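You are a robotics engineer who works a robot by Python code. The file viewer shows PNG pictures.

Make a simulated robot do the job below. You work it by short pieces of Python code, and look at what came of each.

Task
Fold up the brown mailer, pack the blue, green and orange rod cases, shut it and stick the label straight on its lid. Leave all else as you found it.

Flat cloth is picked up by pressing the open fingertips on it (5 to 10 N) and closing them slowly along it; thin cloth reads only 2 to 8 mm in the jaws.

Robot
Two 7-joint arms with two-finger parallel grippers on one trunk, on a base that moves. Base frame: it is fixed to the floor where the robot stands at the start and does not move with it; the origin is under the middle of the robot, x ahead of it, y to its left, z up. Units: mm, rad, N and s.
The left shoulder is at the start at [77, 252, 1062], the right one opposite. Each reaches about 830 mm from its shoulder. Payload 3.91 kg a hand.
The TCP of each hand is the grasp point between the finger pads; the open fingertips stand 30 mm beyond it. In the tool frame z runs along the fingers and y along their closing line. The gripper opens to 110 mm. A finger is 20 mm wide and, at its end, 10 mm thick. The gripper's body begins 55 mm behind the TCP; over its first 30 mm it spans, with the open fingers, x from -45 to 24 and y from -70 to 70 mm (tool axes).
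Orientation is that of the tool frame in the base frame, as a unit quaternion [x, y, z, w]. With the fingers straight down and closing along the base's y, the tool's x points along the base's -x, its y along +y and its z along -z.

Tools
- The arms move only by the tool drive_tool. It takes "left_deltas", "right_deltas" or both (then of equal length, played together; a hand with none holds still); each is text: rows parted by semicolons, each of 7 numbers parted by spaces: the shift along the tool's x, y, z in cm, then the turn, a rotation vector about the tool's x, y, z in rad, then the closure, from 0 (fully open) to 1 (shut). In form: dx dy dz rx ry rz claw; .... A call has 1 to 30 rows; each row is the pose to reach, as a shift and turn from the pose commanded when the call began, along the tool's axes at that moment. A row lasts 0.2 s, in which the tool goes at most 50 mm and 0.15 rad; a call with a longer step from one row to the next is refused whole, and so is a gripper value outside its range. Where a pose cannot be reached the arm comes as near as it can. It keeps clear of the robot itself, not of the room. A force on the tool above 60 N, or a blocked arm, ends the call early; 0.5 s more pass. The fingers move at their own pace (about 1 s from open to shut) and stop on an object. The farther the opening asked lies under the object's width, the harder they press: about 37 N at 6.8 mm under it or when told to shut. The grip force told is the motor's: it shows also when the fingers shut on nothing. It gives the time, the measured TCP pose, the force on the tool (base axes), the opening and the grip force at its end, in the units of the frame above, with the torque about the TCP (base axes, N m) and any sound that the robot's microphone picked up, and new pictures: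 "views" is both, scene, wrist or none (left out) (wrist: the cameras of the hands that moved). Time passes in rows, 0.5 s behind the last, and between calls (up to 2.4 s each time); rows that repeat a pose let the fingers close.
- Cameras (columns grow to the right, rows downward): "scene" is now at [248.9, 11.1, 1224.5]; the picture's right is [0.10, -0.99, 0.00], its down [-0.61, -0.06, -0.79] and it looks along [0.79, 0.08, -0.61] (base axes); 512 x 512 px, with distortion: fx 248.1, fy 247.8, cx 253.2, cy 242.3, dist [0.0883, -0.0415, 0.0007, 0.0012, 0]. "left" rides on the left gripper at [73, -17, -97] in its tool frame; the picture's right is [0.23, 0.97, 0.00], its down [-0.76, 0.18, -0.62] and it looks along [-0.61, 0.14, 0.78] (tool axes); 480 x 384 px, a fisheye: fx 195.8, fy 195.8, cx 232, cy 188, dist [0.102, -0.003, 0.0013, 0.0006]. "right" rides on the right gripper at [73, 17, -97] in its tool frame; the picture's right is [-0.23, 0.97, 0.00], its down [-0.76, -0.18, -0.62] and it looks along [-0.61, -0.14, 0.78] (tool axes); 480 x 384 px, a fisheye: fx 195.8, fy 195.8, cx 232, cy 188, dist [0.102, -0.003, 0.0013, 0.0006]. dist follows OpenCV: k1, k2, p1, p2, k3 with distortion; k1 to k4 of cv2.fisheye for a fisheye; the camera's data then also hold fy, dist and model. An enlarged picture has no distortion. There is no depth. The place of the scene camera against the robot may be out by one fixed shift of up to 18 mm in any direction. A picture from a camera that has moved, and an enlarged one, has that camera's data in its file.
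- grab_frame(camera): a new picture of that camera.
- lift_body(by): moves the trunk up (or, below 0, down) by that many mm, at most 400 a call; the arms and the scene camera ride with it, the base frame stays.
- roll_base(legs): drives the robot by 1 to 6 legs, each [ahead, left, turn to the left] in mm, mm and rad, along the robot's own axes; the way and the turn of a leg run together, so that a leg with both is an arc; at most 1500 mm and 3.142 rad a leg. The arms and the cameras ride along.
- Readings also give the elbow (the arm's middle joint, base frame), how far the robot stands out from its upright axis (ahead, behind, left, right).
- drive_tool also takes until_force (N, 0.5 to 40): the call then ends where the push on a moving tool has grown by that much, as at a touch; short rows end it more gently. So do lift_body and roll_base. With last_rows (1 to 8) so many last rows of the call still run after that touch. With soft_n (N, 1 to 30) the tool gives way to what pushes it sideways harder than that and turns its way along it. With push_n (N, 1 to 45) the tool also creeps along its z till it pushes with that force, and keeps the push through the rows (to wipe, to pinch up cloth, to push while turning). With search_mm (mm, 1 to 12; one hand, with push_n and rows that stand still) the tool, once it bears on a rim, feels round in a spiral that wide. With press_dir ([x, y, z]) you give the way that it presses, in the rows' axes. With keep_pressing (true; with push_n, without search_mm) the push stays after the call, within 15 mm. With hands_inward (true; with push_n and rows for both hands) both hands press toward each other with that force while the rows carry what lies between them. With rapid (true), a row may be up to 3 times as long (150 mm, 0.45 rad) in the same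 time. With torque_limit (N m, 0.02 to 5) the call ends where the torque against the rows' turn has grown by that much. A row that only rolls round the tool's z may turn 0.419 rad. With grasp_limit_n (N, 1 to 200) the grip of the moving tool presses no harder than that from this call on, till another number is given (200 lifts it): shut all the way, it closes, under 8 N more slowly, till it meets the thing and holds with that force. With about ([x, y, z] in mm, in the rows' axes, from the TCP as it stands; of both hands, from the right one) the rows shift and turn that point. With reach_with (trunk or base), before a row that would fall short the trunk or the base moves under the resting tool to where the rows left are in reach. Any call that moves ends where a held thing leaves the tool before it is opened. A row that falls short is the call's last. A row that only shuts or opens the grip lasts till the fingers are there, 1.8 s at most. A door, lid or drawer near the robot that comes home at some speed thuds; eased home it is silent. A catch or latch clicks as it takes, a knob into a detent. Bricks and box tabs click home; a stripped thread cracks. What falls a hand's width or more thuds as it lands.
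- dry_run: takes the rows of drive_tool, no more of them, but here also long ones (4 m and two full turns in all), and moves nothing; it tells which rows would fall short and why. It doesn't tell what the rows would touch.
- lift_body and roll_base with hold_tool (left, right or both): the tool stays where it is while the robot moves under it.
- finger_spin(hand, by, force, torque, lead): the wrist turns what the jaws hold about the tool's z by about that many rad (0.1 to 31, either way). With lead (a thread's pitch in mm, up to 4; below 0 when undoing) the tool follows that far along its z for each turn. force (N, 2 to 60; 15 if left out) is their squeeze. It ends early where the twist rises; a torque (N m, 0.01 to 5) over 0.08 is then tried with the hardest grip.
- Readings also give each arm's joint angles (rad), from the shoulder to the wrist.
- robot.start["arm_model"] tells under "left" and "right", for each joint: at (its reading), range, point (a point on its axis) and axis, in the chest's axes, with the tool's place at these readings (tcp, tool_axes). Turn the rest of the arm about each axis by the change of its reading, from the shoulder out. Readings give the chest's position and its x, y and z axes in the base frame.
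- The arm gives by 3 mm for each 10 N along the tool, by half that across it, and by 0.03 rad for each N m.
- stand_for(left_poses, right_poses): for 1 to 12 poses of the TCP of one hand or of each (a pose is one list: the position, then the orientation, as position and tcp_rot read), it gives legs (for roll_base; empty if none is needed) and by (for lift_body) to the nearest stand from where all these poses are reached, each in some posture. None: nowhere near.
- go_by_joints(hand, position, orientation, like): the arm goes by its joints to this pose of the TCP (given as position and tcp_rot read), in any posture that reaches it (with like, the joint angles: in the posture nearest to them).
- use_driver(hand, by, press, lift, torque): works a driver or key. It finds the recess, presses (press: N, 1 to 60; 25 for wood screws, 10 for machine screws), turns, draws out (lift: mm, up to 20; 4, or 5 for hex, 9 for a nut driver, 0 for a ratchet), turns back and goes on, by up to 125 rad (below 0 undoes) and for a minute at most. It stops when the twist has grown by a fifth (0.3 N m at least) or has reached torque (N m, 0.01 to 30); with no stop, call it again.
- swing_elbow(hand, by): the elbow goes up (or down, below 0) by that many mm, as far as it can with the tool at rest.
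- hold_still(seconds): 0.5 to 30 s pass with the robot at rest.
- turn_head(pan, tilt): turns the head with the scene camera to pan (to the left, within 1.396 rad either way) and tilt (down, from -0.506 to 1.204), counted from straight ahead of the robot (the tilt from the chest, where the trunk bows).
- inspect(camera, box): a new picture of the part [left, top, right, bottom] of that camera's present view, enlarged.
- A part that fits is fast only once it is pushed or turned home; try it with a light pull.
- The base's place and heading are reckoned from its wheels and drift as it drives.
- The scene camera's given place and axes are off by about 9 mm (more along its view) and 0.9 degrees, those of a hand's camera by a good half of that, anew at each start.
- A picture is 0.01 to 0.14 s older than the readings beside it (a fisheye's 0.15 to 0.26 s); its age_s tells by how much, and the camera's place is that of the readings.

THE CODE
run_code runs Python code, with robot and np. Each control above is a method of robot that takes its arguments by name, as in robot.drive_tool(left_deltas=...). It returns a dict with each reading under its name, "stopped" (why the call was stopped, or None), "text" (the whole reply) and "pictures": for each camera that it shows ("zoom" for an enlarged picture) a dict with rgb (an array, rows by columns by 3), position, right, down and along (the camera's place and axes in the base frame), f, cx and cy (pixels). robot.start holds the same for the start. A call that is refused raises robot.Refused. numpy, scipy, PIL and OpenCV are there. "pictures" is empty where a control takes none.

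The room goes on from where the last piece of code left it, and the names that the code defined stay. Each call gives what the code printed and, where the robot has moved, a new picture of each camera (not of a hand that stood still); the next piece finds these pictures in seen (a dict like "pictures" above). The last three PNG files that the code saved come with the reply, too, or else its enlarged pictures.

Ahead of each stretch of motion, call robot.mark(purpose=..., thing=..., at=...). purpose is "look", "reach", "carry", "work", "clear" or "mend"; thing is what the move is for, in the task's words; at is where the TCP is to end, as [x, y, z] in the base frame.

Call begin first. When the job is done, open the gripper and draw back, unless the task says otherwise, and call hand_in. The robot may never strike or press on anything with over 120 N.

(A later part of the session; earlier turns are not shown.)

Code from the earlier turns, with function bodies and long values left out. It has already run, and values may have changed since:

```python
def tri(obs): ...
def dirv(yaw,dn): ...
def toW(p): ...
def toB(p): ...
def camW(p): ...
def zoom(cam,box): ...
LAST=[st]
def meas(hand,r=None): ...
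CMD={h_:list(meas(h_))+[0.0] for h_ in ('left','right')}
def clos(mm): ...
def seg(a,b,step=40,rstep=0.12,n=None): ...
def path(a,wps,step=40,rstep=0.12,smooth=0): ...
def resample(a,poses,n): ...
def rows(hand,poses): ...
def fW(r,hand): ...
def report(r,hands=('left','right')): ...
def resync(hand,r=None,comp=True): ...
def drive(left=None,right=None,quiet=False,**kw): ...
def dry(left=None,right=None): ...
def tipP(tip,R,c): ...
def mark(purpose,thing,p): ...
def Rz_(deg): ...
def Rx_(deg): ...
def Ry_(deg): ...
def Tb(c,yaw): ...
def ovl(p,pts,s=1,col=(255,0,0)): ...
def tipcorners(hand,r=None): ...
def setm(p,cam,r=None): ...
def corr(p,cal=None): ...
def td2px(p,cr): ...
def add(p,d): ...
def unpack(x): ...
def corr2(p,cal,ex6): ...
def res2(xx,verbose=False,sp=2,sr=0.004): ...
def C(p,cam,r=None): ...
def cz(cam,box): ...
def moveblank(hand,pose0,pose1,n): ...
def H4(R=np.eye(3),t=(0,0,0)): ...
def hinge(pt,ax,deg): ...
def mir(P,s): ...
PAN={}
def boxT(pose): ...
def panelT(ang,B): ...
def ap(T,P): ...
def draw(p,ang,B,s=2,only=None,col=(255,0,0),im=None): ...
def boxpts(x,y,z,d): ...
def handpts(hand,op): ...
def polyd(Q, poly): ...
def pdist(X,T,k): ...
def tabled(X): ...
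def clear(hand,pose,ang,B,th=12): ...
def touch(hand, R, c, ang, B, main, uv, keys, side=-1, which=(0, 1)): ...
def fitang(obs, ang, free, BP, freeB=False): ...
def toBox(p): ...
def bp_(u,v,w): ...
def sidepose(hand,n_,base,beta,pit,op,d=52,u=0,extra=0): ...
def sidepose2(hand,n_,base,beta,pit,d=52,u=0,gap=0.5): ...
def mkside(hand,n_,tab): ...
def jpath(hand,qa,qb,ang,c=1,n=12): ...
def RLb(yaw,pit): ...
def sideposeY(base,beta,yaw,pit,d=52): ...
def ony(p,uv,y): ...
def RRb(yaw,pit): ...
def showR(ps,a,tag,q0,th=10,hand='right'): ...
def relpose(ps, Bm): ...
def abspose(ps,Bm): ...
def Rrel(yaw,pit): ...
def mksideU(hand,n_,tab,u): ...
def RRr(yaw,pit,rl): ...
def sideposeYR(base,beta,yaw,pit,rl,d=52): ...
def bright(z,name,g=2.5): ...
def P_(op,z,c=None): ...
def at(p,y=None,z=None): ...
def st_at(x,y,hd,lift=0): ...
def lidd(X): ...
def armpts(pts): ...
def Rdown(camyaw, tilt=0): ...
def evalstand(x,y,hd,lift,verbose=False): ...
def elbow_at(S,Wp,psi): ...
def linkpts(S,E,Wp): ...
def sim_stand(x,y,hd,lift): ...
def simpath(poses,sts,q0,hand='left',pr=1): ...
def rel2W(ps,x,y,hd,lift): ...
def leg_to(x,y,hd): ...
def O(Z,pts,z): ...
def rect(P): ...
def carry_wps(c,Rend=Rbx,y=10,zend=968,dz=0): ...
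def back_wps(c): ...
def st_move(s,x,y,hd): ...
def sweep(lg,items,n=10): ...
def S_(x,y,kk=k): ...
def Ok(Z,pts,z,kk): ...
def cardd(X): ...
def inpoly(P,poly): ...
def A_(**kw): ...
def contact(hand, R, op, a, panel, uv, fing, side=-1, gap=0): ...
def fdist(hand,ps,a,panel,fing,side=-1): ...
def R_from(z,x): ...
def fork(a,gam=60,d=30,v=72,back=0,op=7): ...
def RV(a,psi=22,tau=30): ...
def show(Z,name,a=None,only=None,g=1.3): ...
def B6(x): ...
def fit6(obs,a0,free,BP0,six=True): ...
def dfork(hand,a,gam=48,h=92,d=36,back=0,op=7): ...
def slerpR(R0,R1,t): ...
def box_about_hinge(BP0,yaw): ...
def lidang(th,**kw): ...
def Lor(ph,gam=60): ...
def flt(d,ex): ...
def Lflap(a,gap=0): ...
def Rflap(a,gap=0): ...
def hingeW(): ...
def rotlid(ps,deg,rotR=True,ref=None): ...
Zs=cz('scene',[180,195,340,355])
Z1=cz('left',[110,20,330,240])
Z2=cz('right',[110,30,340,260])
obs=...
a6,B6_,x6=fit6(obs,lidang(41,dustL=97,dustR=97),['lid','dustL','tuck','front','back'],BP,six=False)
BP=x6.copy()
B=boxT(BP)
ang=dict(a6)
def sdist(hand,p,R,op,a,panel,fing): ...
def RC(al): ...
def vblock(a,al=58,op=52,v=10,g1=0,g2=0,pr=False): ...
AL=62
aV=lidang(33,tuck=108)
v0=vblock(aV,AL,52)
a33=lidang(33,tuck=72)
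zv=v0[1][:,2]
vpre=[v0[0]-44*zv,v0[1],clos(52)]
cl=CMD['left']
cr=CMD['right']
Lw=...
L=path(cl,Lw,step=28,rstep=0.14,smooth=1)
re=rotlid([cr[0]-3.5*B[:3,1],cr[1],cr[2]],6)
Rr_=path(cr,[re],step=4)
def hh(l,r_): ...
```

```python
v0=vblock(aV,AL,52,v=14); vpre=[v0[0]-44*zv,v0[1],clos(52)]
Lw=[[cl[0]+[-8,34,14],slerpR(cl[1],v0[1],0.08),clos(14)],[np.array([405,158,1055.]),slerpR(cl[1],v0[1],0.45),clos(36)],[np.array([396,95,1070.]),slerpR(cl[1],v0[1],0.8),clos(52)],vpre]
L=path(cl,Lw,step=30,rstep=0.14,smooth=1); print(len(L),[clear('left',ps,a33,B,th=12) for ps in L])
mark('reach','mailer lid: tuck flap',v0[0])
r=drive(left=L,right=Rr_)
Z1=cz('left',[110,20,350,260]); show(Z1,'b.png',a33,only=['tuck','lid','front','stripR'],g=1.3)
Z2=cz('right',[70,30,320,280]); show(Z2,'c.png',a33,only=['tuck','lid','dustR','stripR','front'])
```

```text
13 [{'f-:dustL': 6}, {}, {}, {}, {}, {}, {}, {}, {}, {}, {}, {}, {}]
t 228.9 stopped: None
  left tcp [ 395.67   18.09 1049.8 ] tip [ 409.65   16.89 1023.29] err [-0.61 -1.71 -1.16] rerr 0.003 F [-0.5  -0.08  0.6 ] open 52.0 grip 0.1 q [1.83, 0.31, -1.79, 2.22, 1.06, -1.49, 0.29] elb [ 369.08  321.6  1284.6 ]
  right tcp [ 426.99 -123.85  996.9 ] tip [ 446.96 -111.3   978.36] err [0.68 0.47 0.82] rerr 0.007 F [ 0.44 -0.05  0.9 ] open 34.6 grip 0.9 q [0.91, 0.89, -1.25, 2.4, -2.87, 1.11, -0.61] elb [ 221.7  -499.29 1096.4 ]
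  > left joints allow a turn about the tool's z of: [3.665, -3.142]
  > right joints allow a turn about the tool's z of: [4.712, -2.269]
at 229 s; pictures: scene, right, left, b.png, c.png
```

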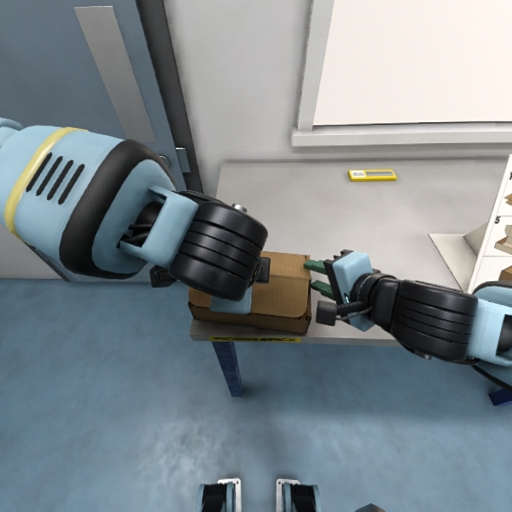

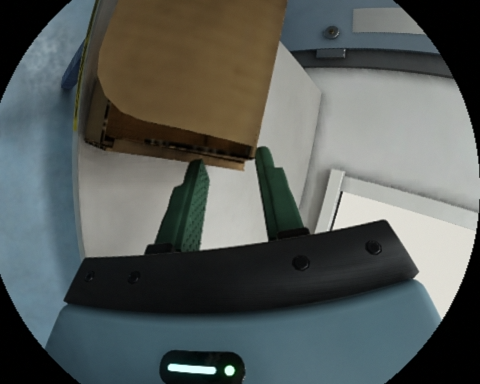

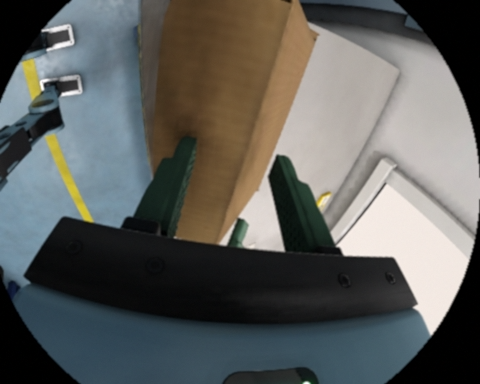

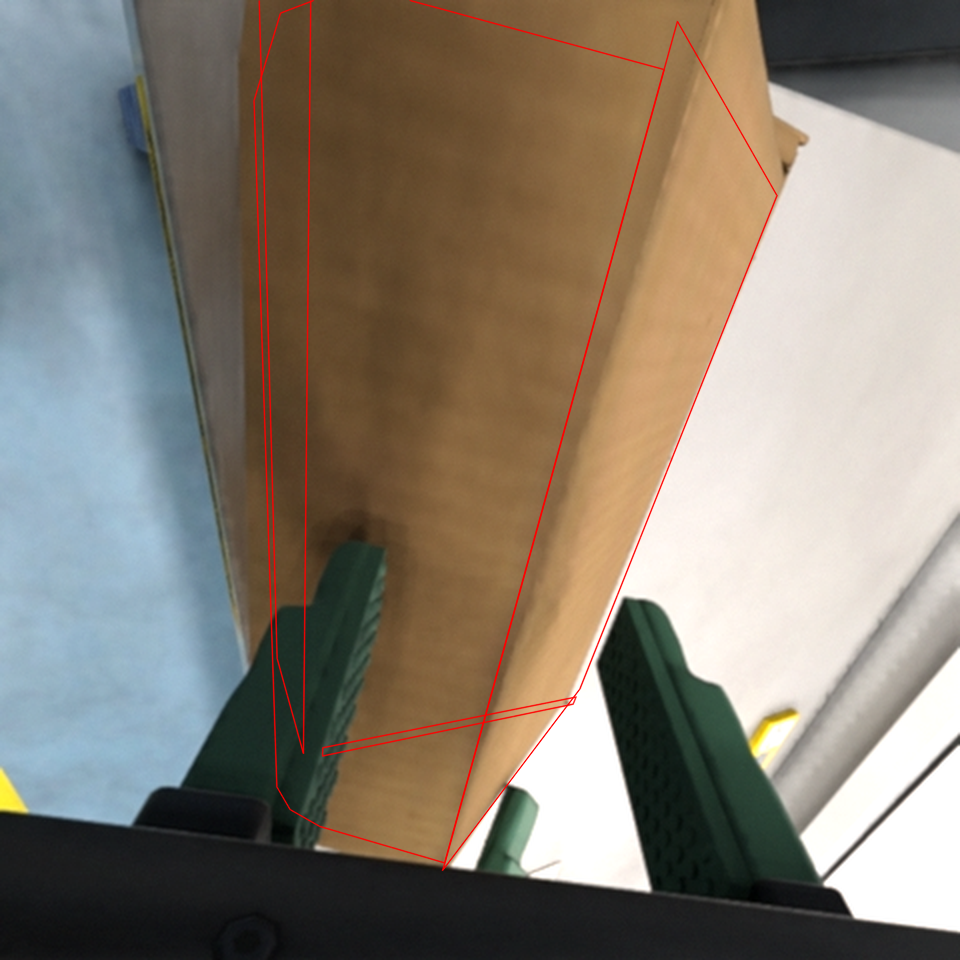

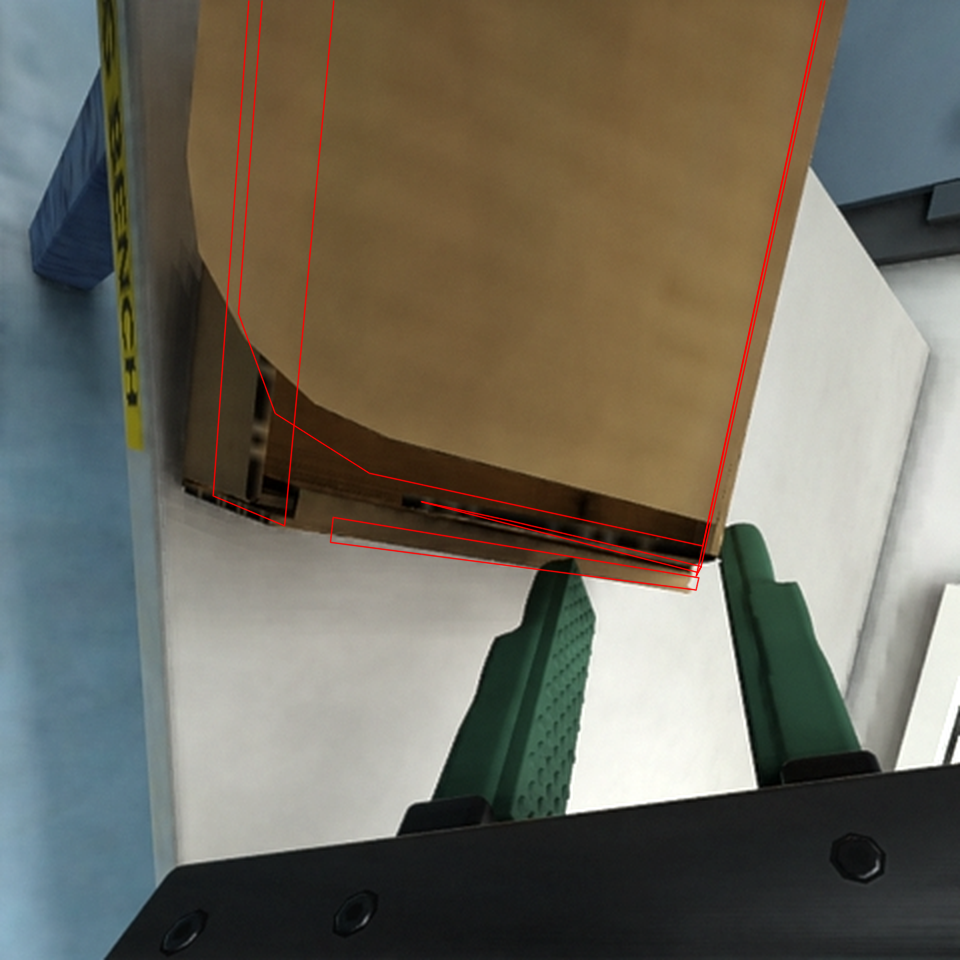

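```python
Zs=cz('scene',[180,220,330,370]); bright(Zs,'a.png',1.7)
```

```text
at 229 s; pictures: a.png
```

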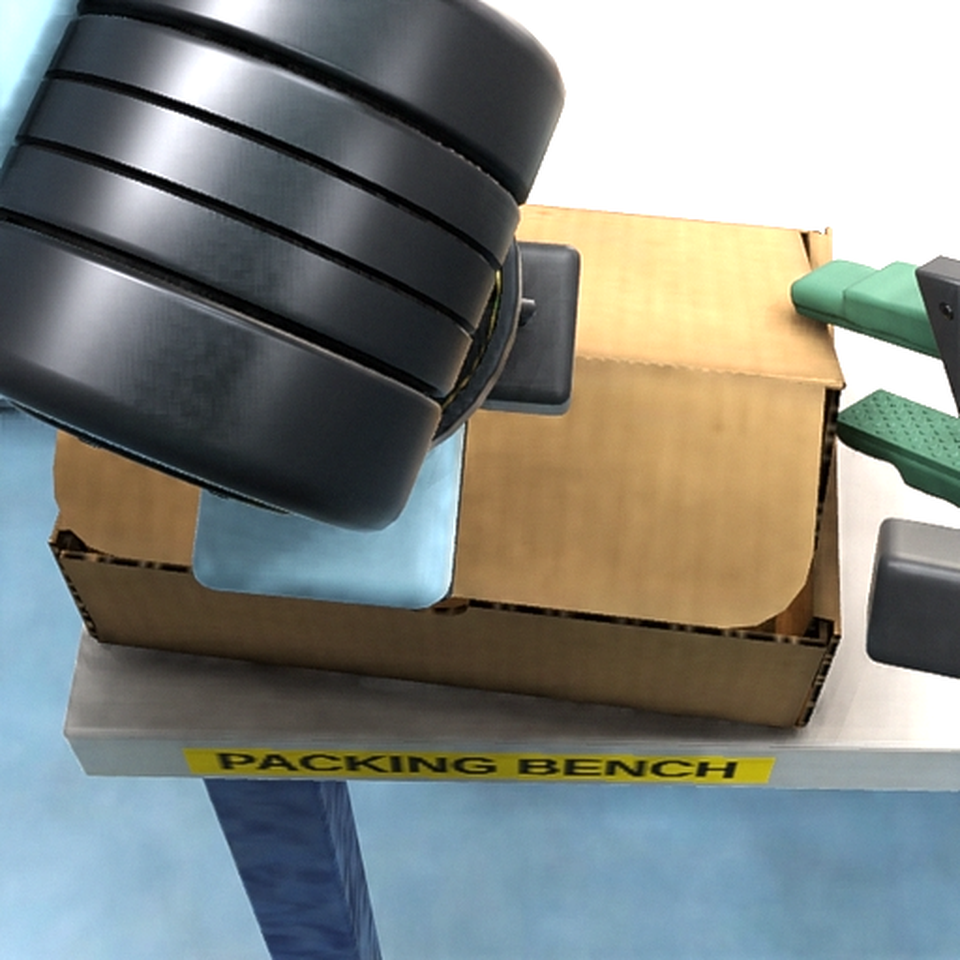

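```python
obs=[(Zs,'floor',(-79,122.5),S_(92,642)),(Zs,'floor',(-79,-122.5),S_(805,728)),
     (Zs,'front',(-150.5,119),S_(61,553)),(Zs,'front',(-150.5,-119),S_(830,643)),
     (Zs,'lid',(302,-111),S_(843,386)),(Zs,'back',(151,-111),S_(806,233)),
     (Zs,'tuck',(369,-90),S_(755,627)),
     (Z2,'lid',(302,-111),S_(716,557,2)),(Z2,'tuck',(369,-90),S_(199,252,2)),(Z2,'tuck',(352,-106),S_(315,404,2)),(Z2,'floor',(-79,-122.5),S_(183,484,2)),(Z2,'front',(-150.5,-119),S_(252,502,2)),
     (Z1,'back',(151,111),S_(783,178,2))]
a6,B6_,x6=fit6(obs,ang,['lid','tuck','front'],BP,six=False)
print('theta',180-a6['back']-a6['lid'])
Bs=B; B=B6_
for hd in('left','right'):
    m=meas(hd); print(hd,clear(hd,[m[0],m[1],CMD[hd][2]],a6,B,th=30))
B=Bs
```

```text
{'lid': 54.4, 'tuck': 69.4, 'front': 86.3} [467.33   3.16  -6.08] res [  4.    0.4   1.4   0.2   1.3   1.2   0.4   0.5   2.5   0.9  -2.6  -2.7  -2.1   1.   -3.4  -4.1   0.6 -12.6  19.7   9.2  -0.9  -0.    1.   -3.8  -2.9   3.8]
theta 34.59955319224371
left {'f+:lid': 18, 'f+:tuck': 18, 'f-:tuck': 10}
right {'f+:lid': -1, 'f+:tuck': 21, 'f+:dustR': 2, 'f-:lid': 29, 'f-:efR': 24, 'f-:dustR': 4, 'f-:sideR': 19, 'f-:stripR': 19, 'f-:inR': 19}
at 229 s; pictures: none, as the robot has not moved
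```

```python
BP=x6.copy(); B=boxT(BP); ang.update(lid=a6['lid'],tuck=70)
aV=lidang(33,tuck=108); v0=vblock(aV,AL,52,v=12,pr=True)
L=path(CMD['left'],[[v0[0]-30*v0[1][:,2],v0[1],clos(52)],v0],step=8)
mark('work','mailer lid: tuck flap',v0[0])
r=drive(left=L)
Z1=cz('left',[110,0,350,240]); show(Z1,'b.png',aV,only=['tuck','lid','front','stripR'],g=1.5)
Z2=cz('right',[60,20,300,260]); show(Z2,'c.png',aV,only=['tuck','lid','dustR','stripR','front'],g=1.5)
```

```text
lid at 38.0 tuck at 46.0 tip [-67.8   0.   91. ]
t 230.6 stopped: None
  left tcp [ 412.99   21.95 1011.1 ] tip [426.87  20.37 984.55] err [-1.08  1.05 -1.02] rerr 0.007 F [-2.26  0.67  0.6 ] open 52.0 grip 0.0 q [1.76, 0.33, -1.86, 2.15, 0.96, -1.41, 0.24] elb [ 368.45  327.12 1254.9 ]
  right tcp [ 426.54 -123.49  997.  ] tip [ 446.54 -110.93  978.5 ] err [0.23 0.84 0.92] rerr 0.006 F [-0.53 -0.3  -0.1 ] open 34.6 grip 0.0 q [0.91, 0.89, -1.25, 2.4, -2.86, 1.11, -0.61] elb [ 221.7  -499.29 1096.4 ]
  > left joints allow a turn about the tool's z of: [3.665, -3.491]
at 231 s; pictures: scene, left, b.png, c.png
```

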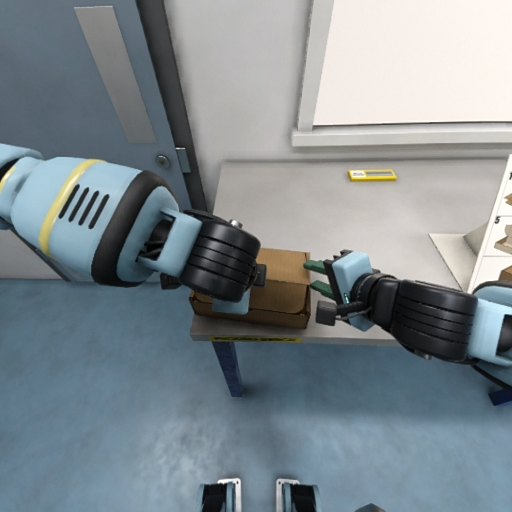

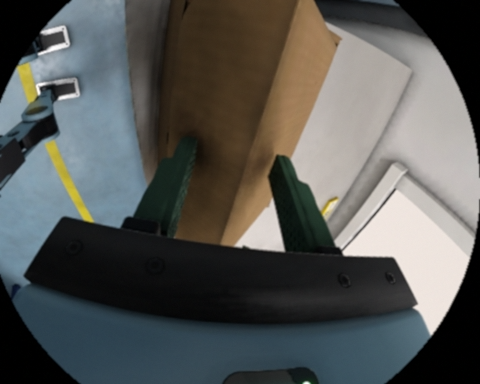

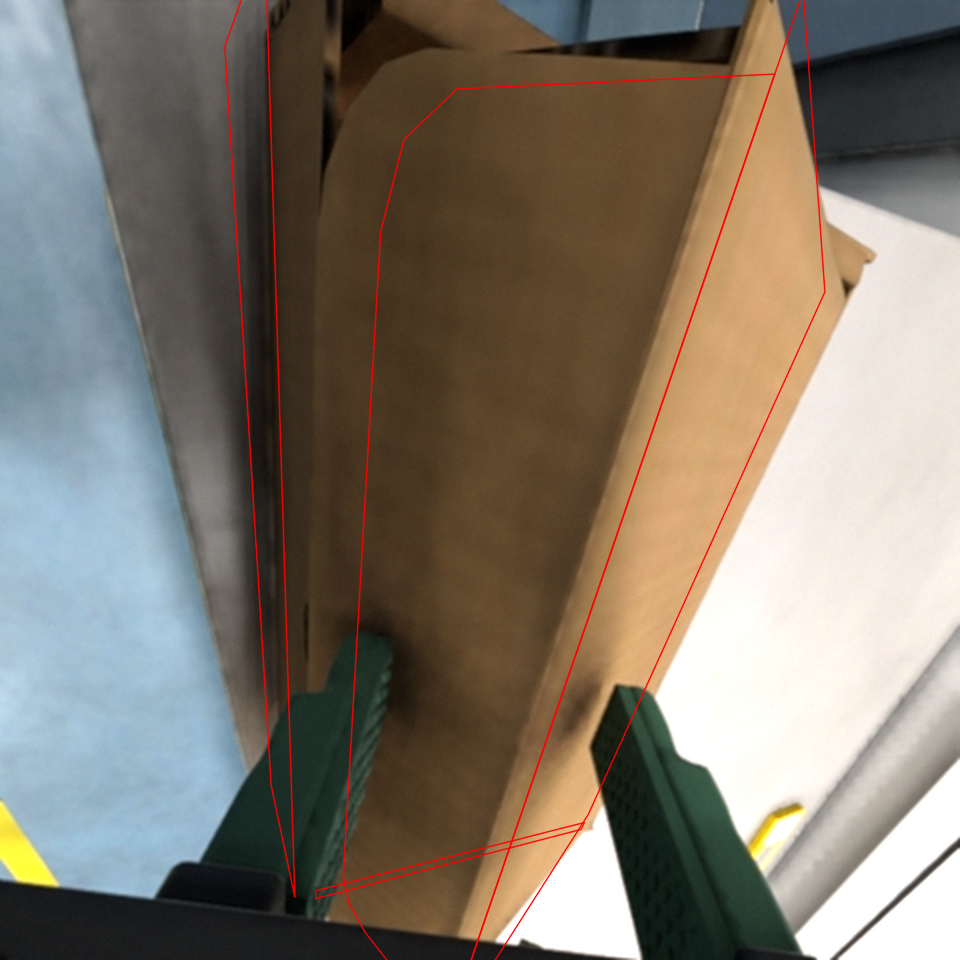

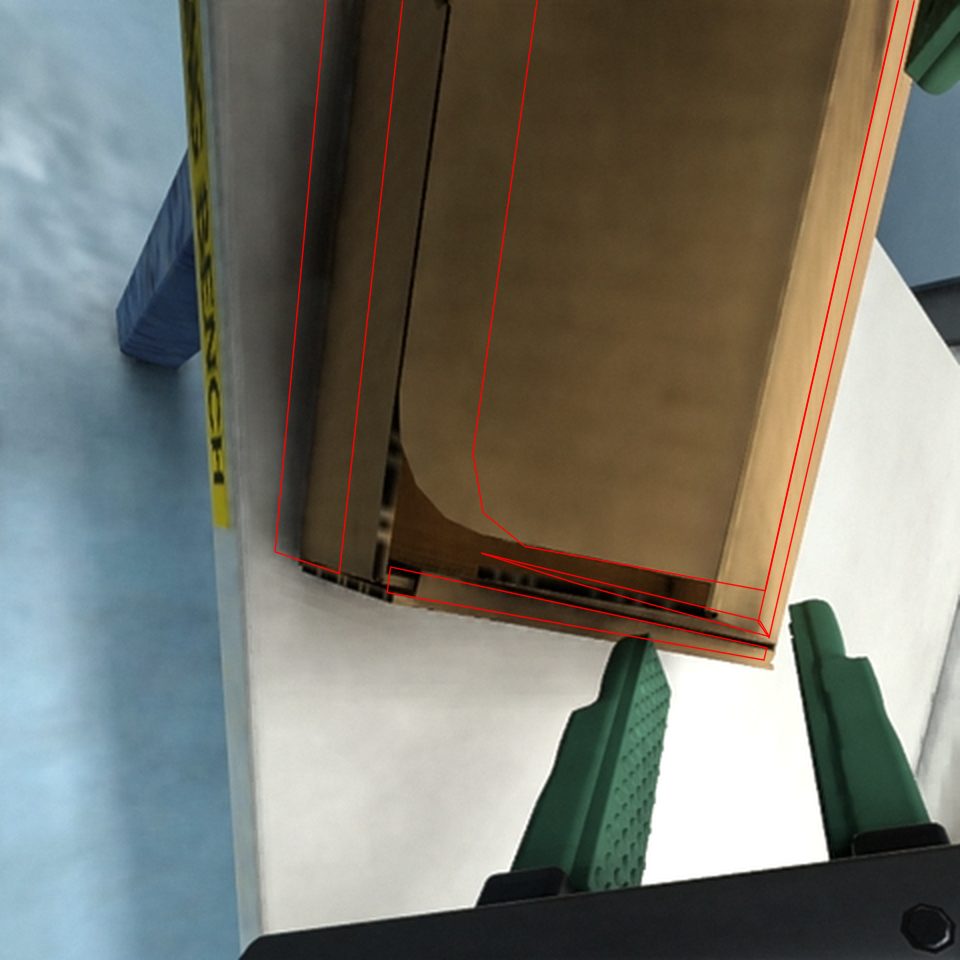

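```python
Zs=cz('scene',[180,220,330,370]); bright(Zs,'a.png',1.9)
Z2=cz('right',[90,90,200,200]); bright(Z2,'c.png',2.2)
Z1=cz('left',[130,0,230,100]); bright(Z1,'b.png',2.2)
```

```text
at 231 s; pictures: a.png, c.png, b.png
```

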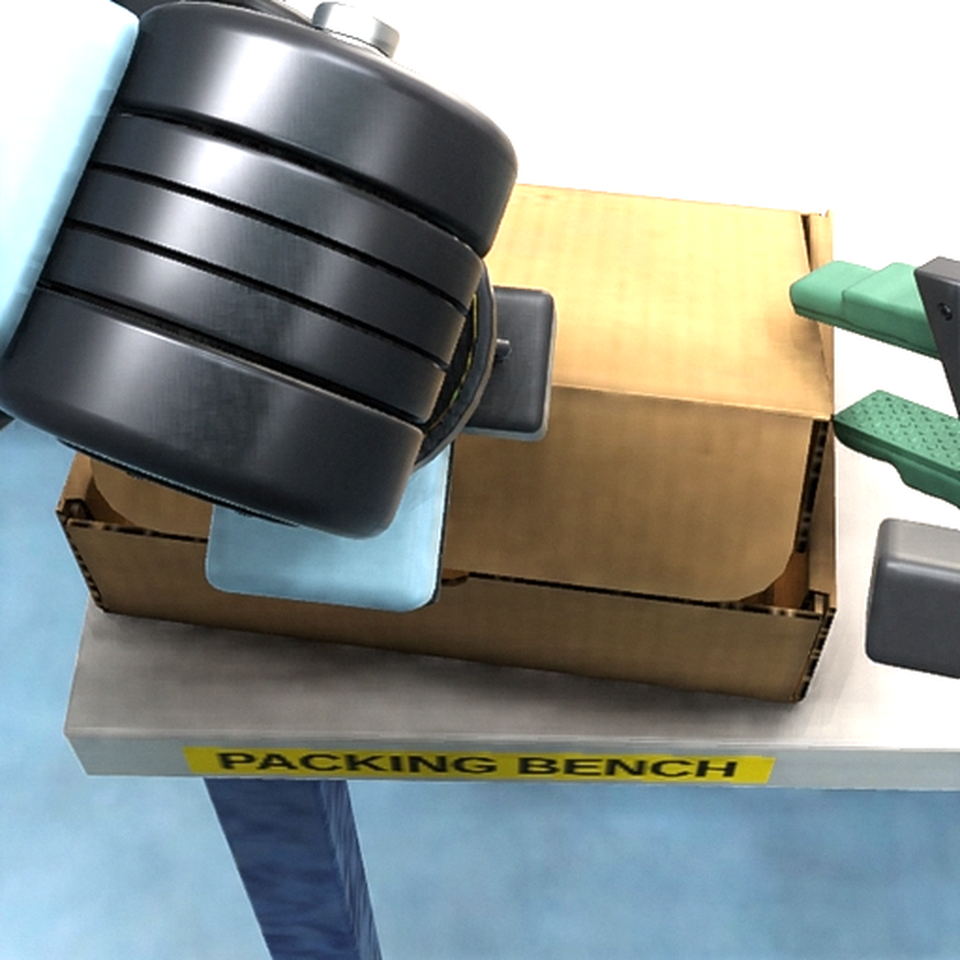

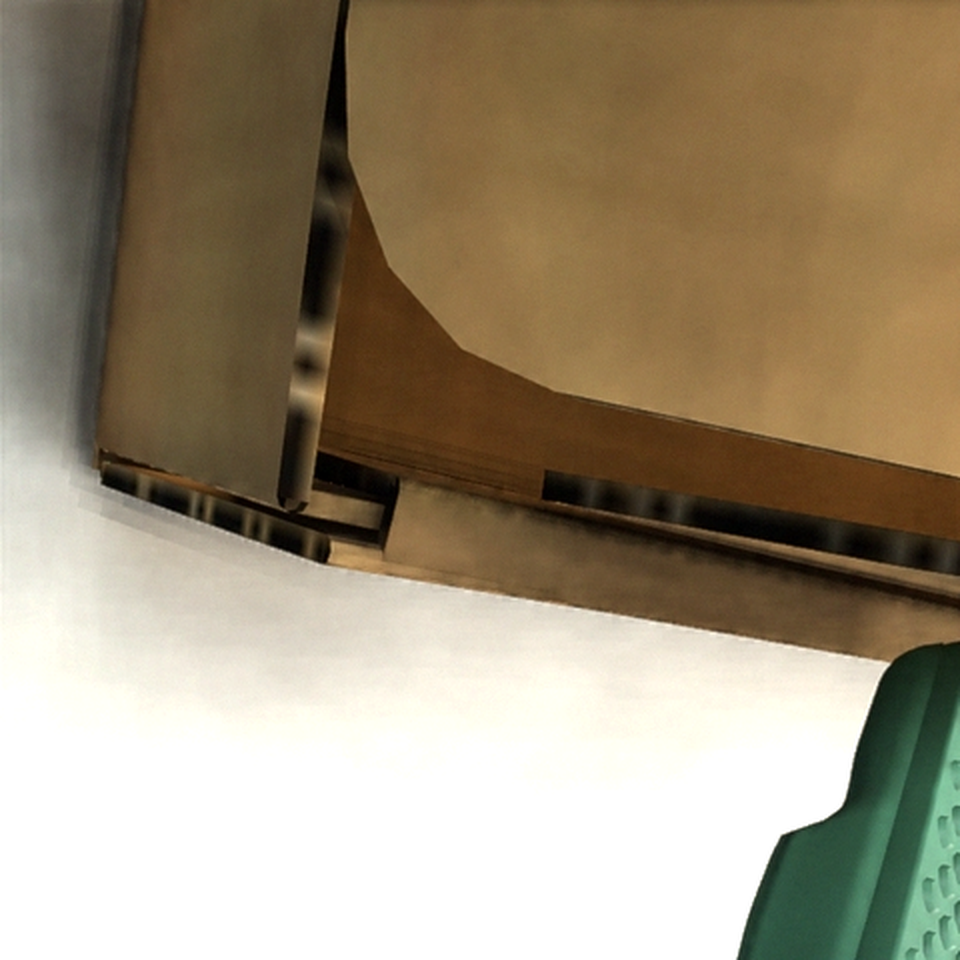

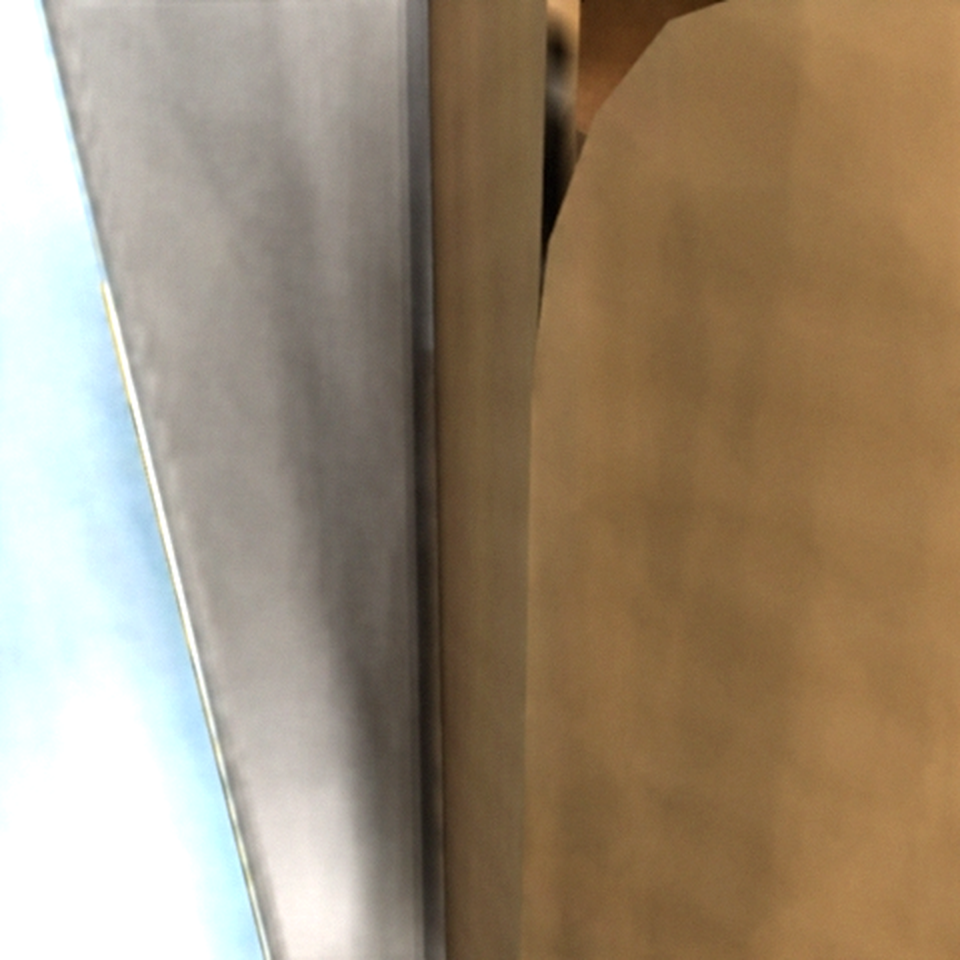

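```python
Z2b=cz('right',[60,20,300,260]); Z1b=cz('left',[110,0,350,240])
obs=[(Zs,'floor',(-79,122.5),S_(104,611)),(Zs,'floor',(-79,-122.5),S_(802,702)),
     (Zs,'front',(-150.5,119),S_(70,520)),(Zs,'front',(-150.5,-119),S_(826,615)),
     (Zs,'lid',(302,-111),S_(831,421)),(Zs,'back',(151,-111),S_(802,213)),
     (Zs,'tuck',(369,-86,-1.5),S_(735,600)),
     (Z2b,'lid',(302,-111),S_(713,614,2)),(Z2,'tuck',(369,-86,-1.5),S_(349,156,2)),(Z2,'floor',(-79,-122.5),S_(98,467,2)),(Z2,'front',(-150.5,-119),S_(292,503,2)),
     (Z1,'tuck',(369,86,-1.5),S_(548,245,2)),(Z1b,'back',(151,111),S_(846,293,2)),(Z1b,'lid',(302,111),S_(760,0,2))]
a6,B6_,x6=fit6(obs[:-1],dict(ang,tuck=98,lid=62),['lid','tuck','front'],BP,six=False)
print('theta',180-a6['back']-a6['lid'])
BP=x6.copy(); B=boxT(BP); ang=dict(a6)
T=panelT(ang,B); print('tip',toBox(np.array(ap(T['tuck'],[369,0,0])).reshape(3)),'wall',toBox(np.array(ap(T['front'],[-150.5,0,0])).reshape(3)))
m=meas('left'); print(sdist('left',m[0],m[1],52,ang,'lid',0),sdist('left',m[0],m[1],52,ang,'tuck',1))
m=meas('right'); print(clear('right',[m[0],m[1],CMD['right'][2]],ang,B,th=25))
print(tri([(Zs,S_(735,600)),(Z2,S_(349,156,2))]), tri([(Zs,S_(826,615)),(Z2,S_(292,503,2))]))
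```

```text
{'lid': 61.2, 'tuck': 93.2, 'front': 85.6} [476.97   2.06  -6.89] res [  1.1   0.1   1.2   1.1   0.2   2.1   0.3   2.8   2.7  -0.8   1.1  -1.3  -7.9   0.5  -2.4  -3.3   3.5 -47.4   0.1   0.2   0.8  -4.8  -0.9  65.3  -2.    6.4]
theta 27.837327590927913
tip [-85.26  -0.    83.11] wall [-83.08   0.    72.79]
(np.float64(3.8757806006797617), array([272.85,  22.39,  -5.38])) (np.float64(0.6683191827675907), array([339.35,   1.95,  -2.17]))
{'f+:lid': 7, 'f+:tuck': 25, 'f+:dustR': 10, 'f-:lid': 22, 'f-:efR': 23, 'f-:dustR': 4, 'f-:sideR': 19, 'f-:stripR': 19, 'f-:inR': 19}
(array([383.26, -78.5 , 939.02]), [0.7, 0.7]) (array([ 379.81, -106.13,  937.2 ]), [0.9, 0.9])
at 231 s; pictures: 390_zoom.png, 391_zoom.png
```

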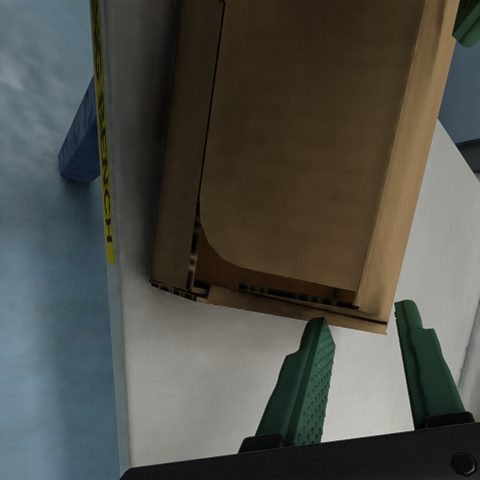

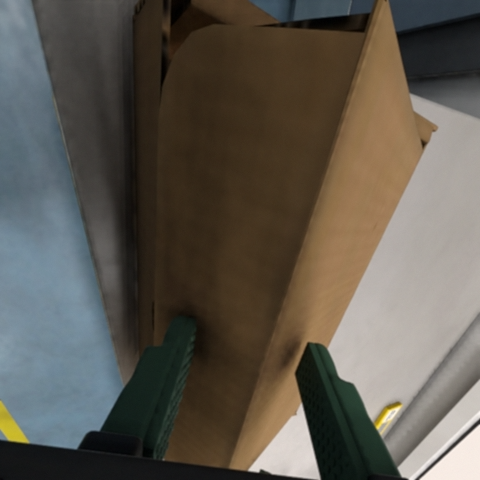

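```python
aT=lidang(29.3,tuck=105); v1=vblock(aT,AL,42,v=12,pr=True)
m=meas('left'); off=m[0]-CMD['left'][0]; print(v1[0]-m[0],off)
tgt=[CMD['left'][0]+(v1[0]-m[0])*[1,0,1],CMD['left'][1],clos(42)]
mid=[CMD['left'][0]-2.2*CMD['left'][1][:,1]+[0,0,1],CMD['left'][1],clos(47)]
r=drive(left=[mid,tgt,tgt])
Z2=cz('right',[90,80,220,210]); bright(Z2,'c.png',2.2)
Z1=cz('left',[130,0,330,200]); bright(Z1,'b.png',2.0)
Zs=cz('scene',[180,220,330,370]); bright(Zs,'a.png',1.9)
```

```text
lid at 30.0 tuck at 35.0 tip [-72.    0.   82.5]
[ 4.85 -0.66  0.94] [-1.08  1.05 -1.02]
t 231.3 stopped: None
  left tcp [ 416.43   20.11 1012.3 ] tip [430.46  18.57 985.83] err [-2.49 -0.79 -0.76] rerr 0.004 F [-2.27 -0.19  0.9 ] open 42.6 grip 1.5 q [1.76, 0.32, -1.86, 2.14, 0.96, -1.41, 0.23] elb [ 371.55  322.39 1260.8 ]
  right tcp [ 426.64 -123.77  996.8 ] tip [ 446.61 -111.15  978.3 ] err [0.33 0.56 0.72] rerr 0.005 F [-0.65 -0.56  0.4 ] open 34.6 grip 0.0 q [0.91, 0.89, -1.25, 2.4, -2.86, 1.11, -0.61] elb [ 221.7  -499.29 1096.4 ]
  > left joints allow a turn about the tool's z of: [3.665, -3.491]
at 231 s; pictures: scene, left, c.png, b.png, a.png
```

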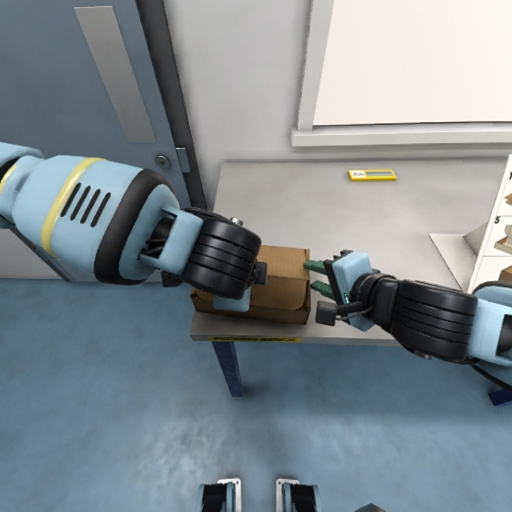

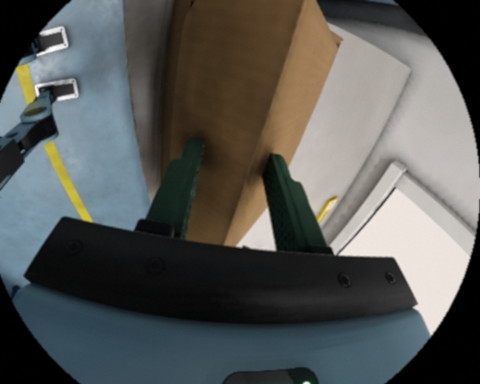

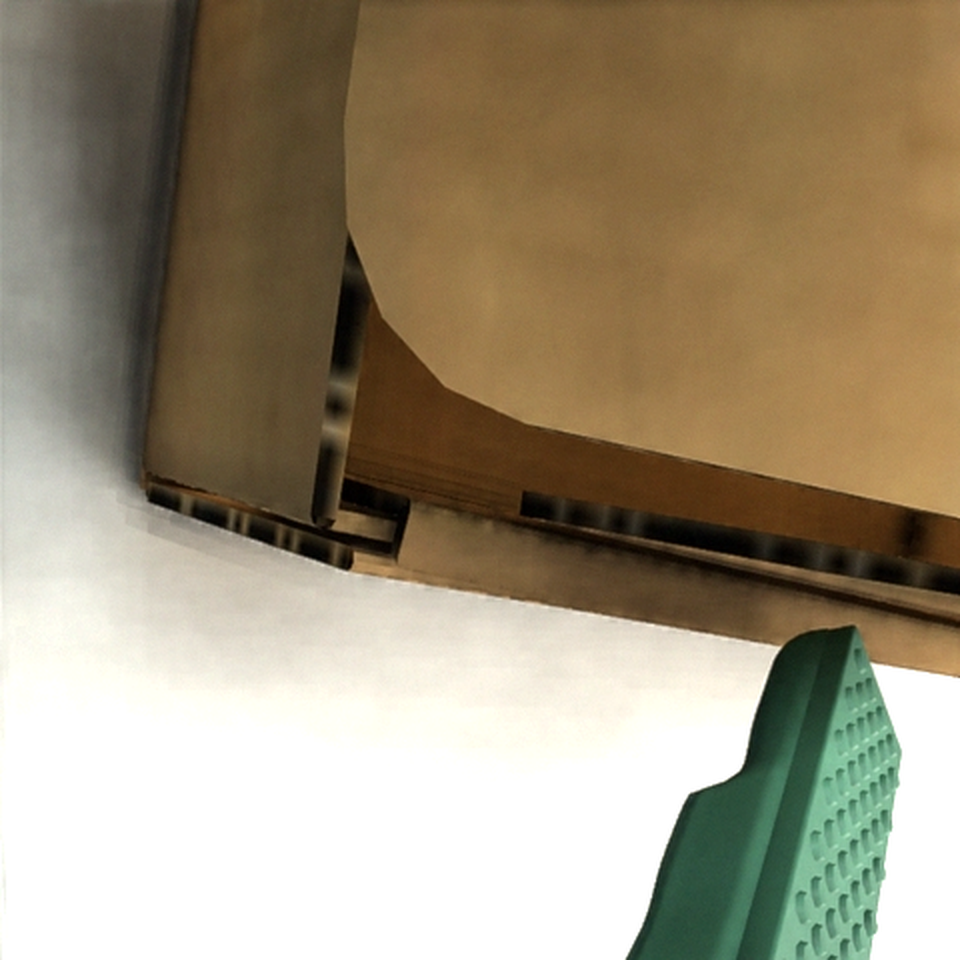

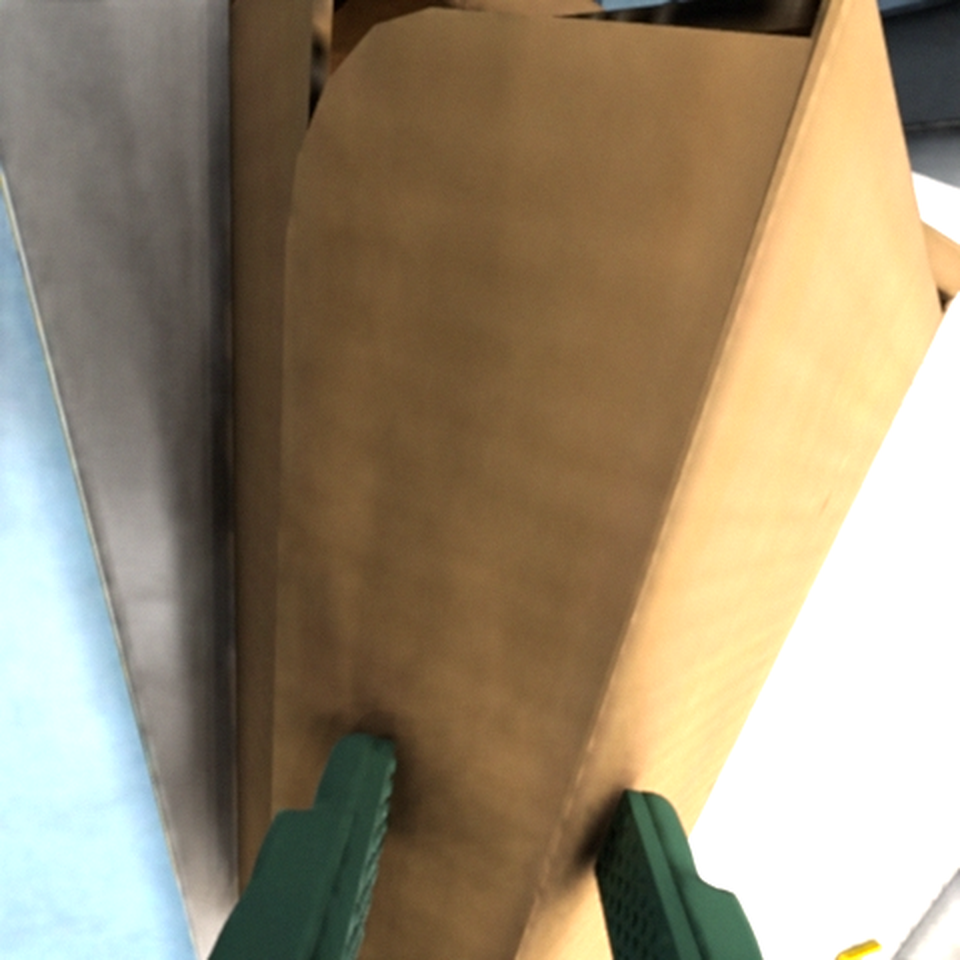

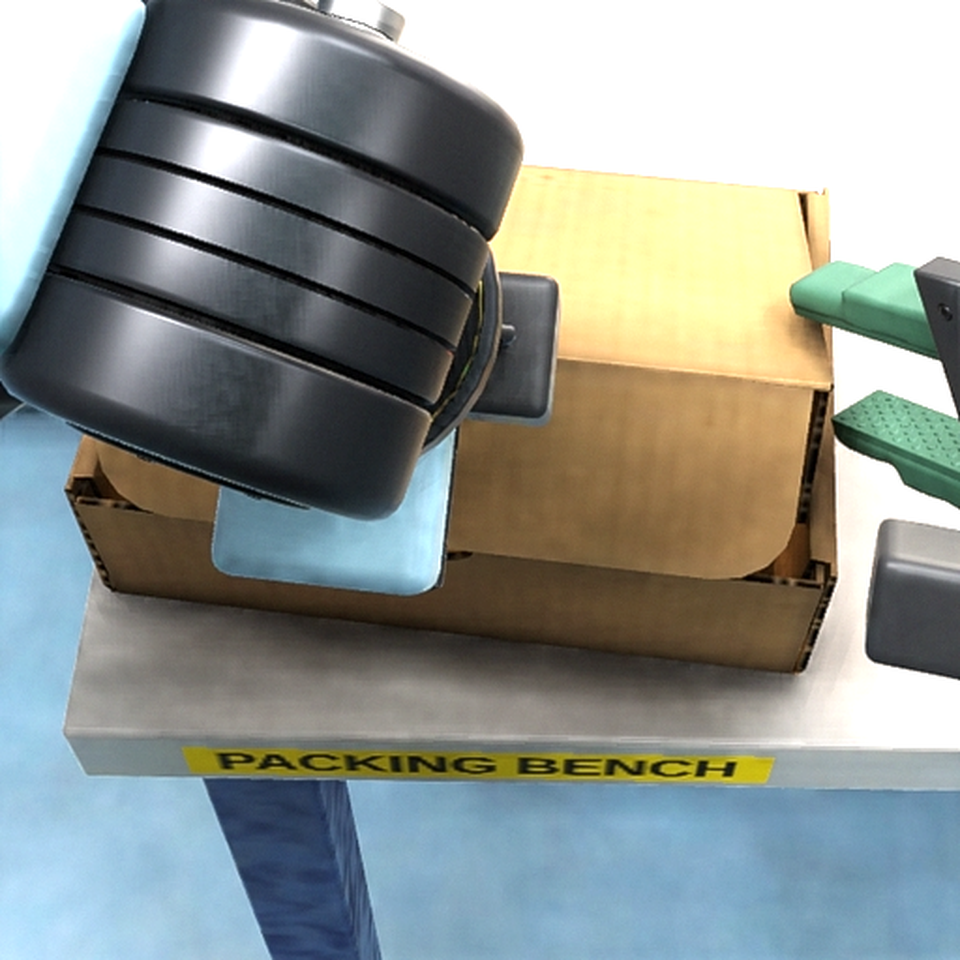

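```python
obs=[(Zs,'floor',(-79,122.5),S_(111,591)),(Zs,'floor',(-79,-122.5),S_(803,673)),
     (Zs,'front',(-150.5,119),S_(77,497)),(Zs,'front',(-150.5,-119),S_(825,584)),
     (Zs,'lid',(302,-111),S_(830,388)),(Zs,'back',(151,-111),S_(799,192)),
     (Zs,'tuck',(369,-80,-1.5),S_(720,578)),
     (Z2,'floor',(-79,-122.5),S_(143,485,2)),(Z2,'front',(-150.5,-119),S_(323,520,2)),(Z2,'tuck',(369,-80,-1.5),S_(345,125,2))]
a6,B6_,x6=fit6(obs,ang,['lid','tuck','front'],BP,six=False)
print('theta',180-a6['back']-a6['lid']); BP=x6.copy(); B=boxT(BP); ang=dict(a6)
T=panelT(ang,B); print('tip',toBox(np.array(ap(T['tuck'],[369,0,0])).reshape(3)))
m=meas('left'); print(sdist('left',m[0],m[1],42.6,ang,'lid',0),sdist('left',m[0],m[1],42.6,ang,'tuck',1))
Rbk=Rdown(90+BP[2],-22)
bk=contact('right',Rbk,3,ang,'back',(77.5+42,8),2,gap=0.5); print(bk[0],fdist('right',bk,ang,'back',2),clear('right',bk,ang,B,th=20))
cr=CMD['right']
Rw=[[cr[0]+[2,-30,10],cr[1],clos(25)],[np.array([520,-150,1015.]),slerpR(cr[1],Rbk,0.6),clos(6)],[bk[0]+[20,-45,55],slerpR(cr[1],Rbk,0.97),clos(3)],[bk[0]+[12,-4,6],Rbk,clos(3)],bk]
Rr_=path(cr,Rw,step=34,rstep=0.14,smooth=0); ml=[m[0],m[1],CMD['left'][2]]
for ps in Rr_: print(ps[0].round(),clear('right',ps,ang,B,th=12),hh(ml,ps))
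dry(right=Rr_)
```

```text
{'lid': 66.4, 'tuck': 95.1, 'front': 85.6} [483.19  -0.21  -7.48] res [  1.3   0.4   1.5   9.1   0.9   3.4   1.6  11.2   0.8  30.4   5.7   4.5 -11.8  11.3   1.    2.6   1.   -1.8   1.6  -2.5]
theta 22.645982094588902
tip [-83.33   0.    67.74]
(np.float64(11.41095412747672), array([278.13,  22.14, -12.91])) (np.float64(2.970943802886943), array([321.58,   1.36,  -4.47]))
[576.93 -15.77 931.63] [136.4  -9.5  -2. ] {'f+:back': 18, 'f+:lid': 19, 'f-:back': 1, 'f-:lid': 1, 'B:lid': 18}
[ 428. -154. 1006.] {} 84.0
[ 447. -153. 1008.] {} 76.0
[ 465. -153. 1010.] {} 76.0
[ 483. -152. 1011.] {} 78.0
[ 502. -151. 1013.] {} 87.0
[ 520. -150. 1015.] {} 95.0
[ 539. -128. 1008.] {} 91.0
[ 558. -105. 1001.] {} 102.0
[578. -83. 994.] {} 103.0
[597. -61. 987.] {} 107.0
[593. -40. 962.] {} 88.0
[589. -20. 938.] {} 73.0
[577. -16. 932.] {'f-:back': 1, 'f-:lid': 1} 61.0
DRY: every row is in reach
at 231 s; pictures: scene
```

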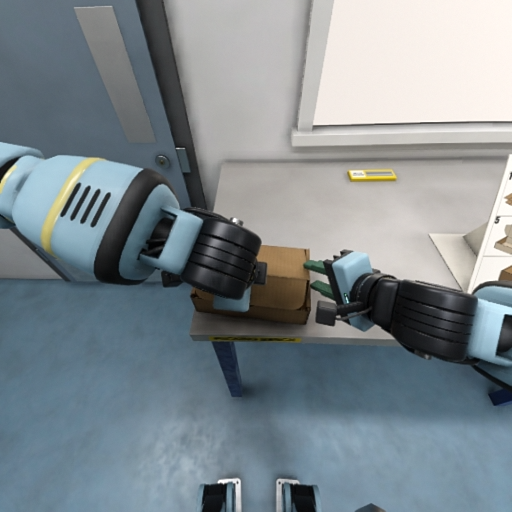

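```python
Z2b=cz('right',[60,20,300,260]); bright(Z2b,'a.png',1.8); Z1b=cz('left',[130,0,370,240]); bright(Z1b,'b.png',1.6)
a6,B6_,x6=fit6(obs[:6],dict(ang,lid=61),['lid','front'],BP,six=False)
```

```text
{'lid': 61.1, 'front': 86.9} [486.3    2.16  -6.34] res [-0.2 -0.3 -0.3  0.9  0.2  0.1 -0.3 -0.   1.5  0.1 -0.4 -1.6]
at 231 s; pictures: a.png, b.png
```

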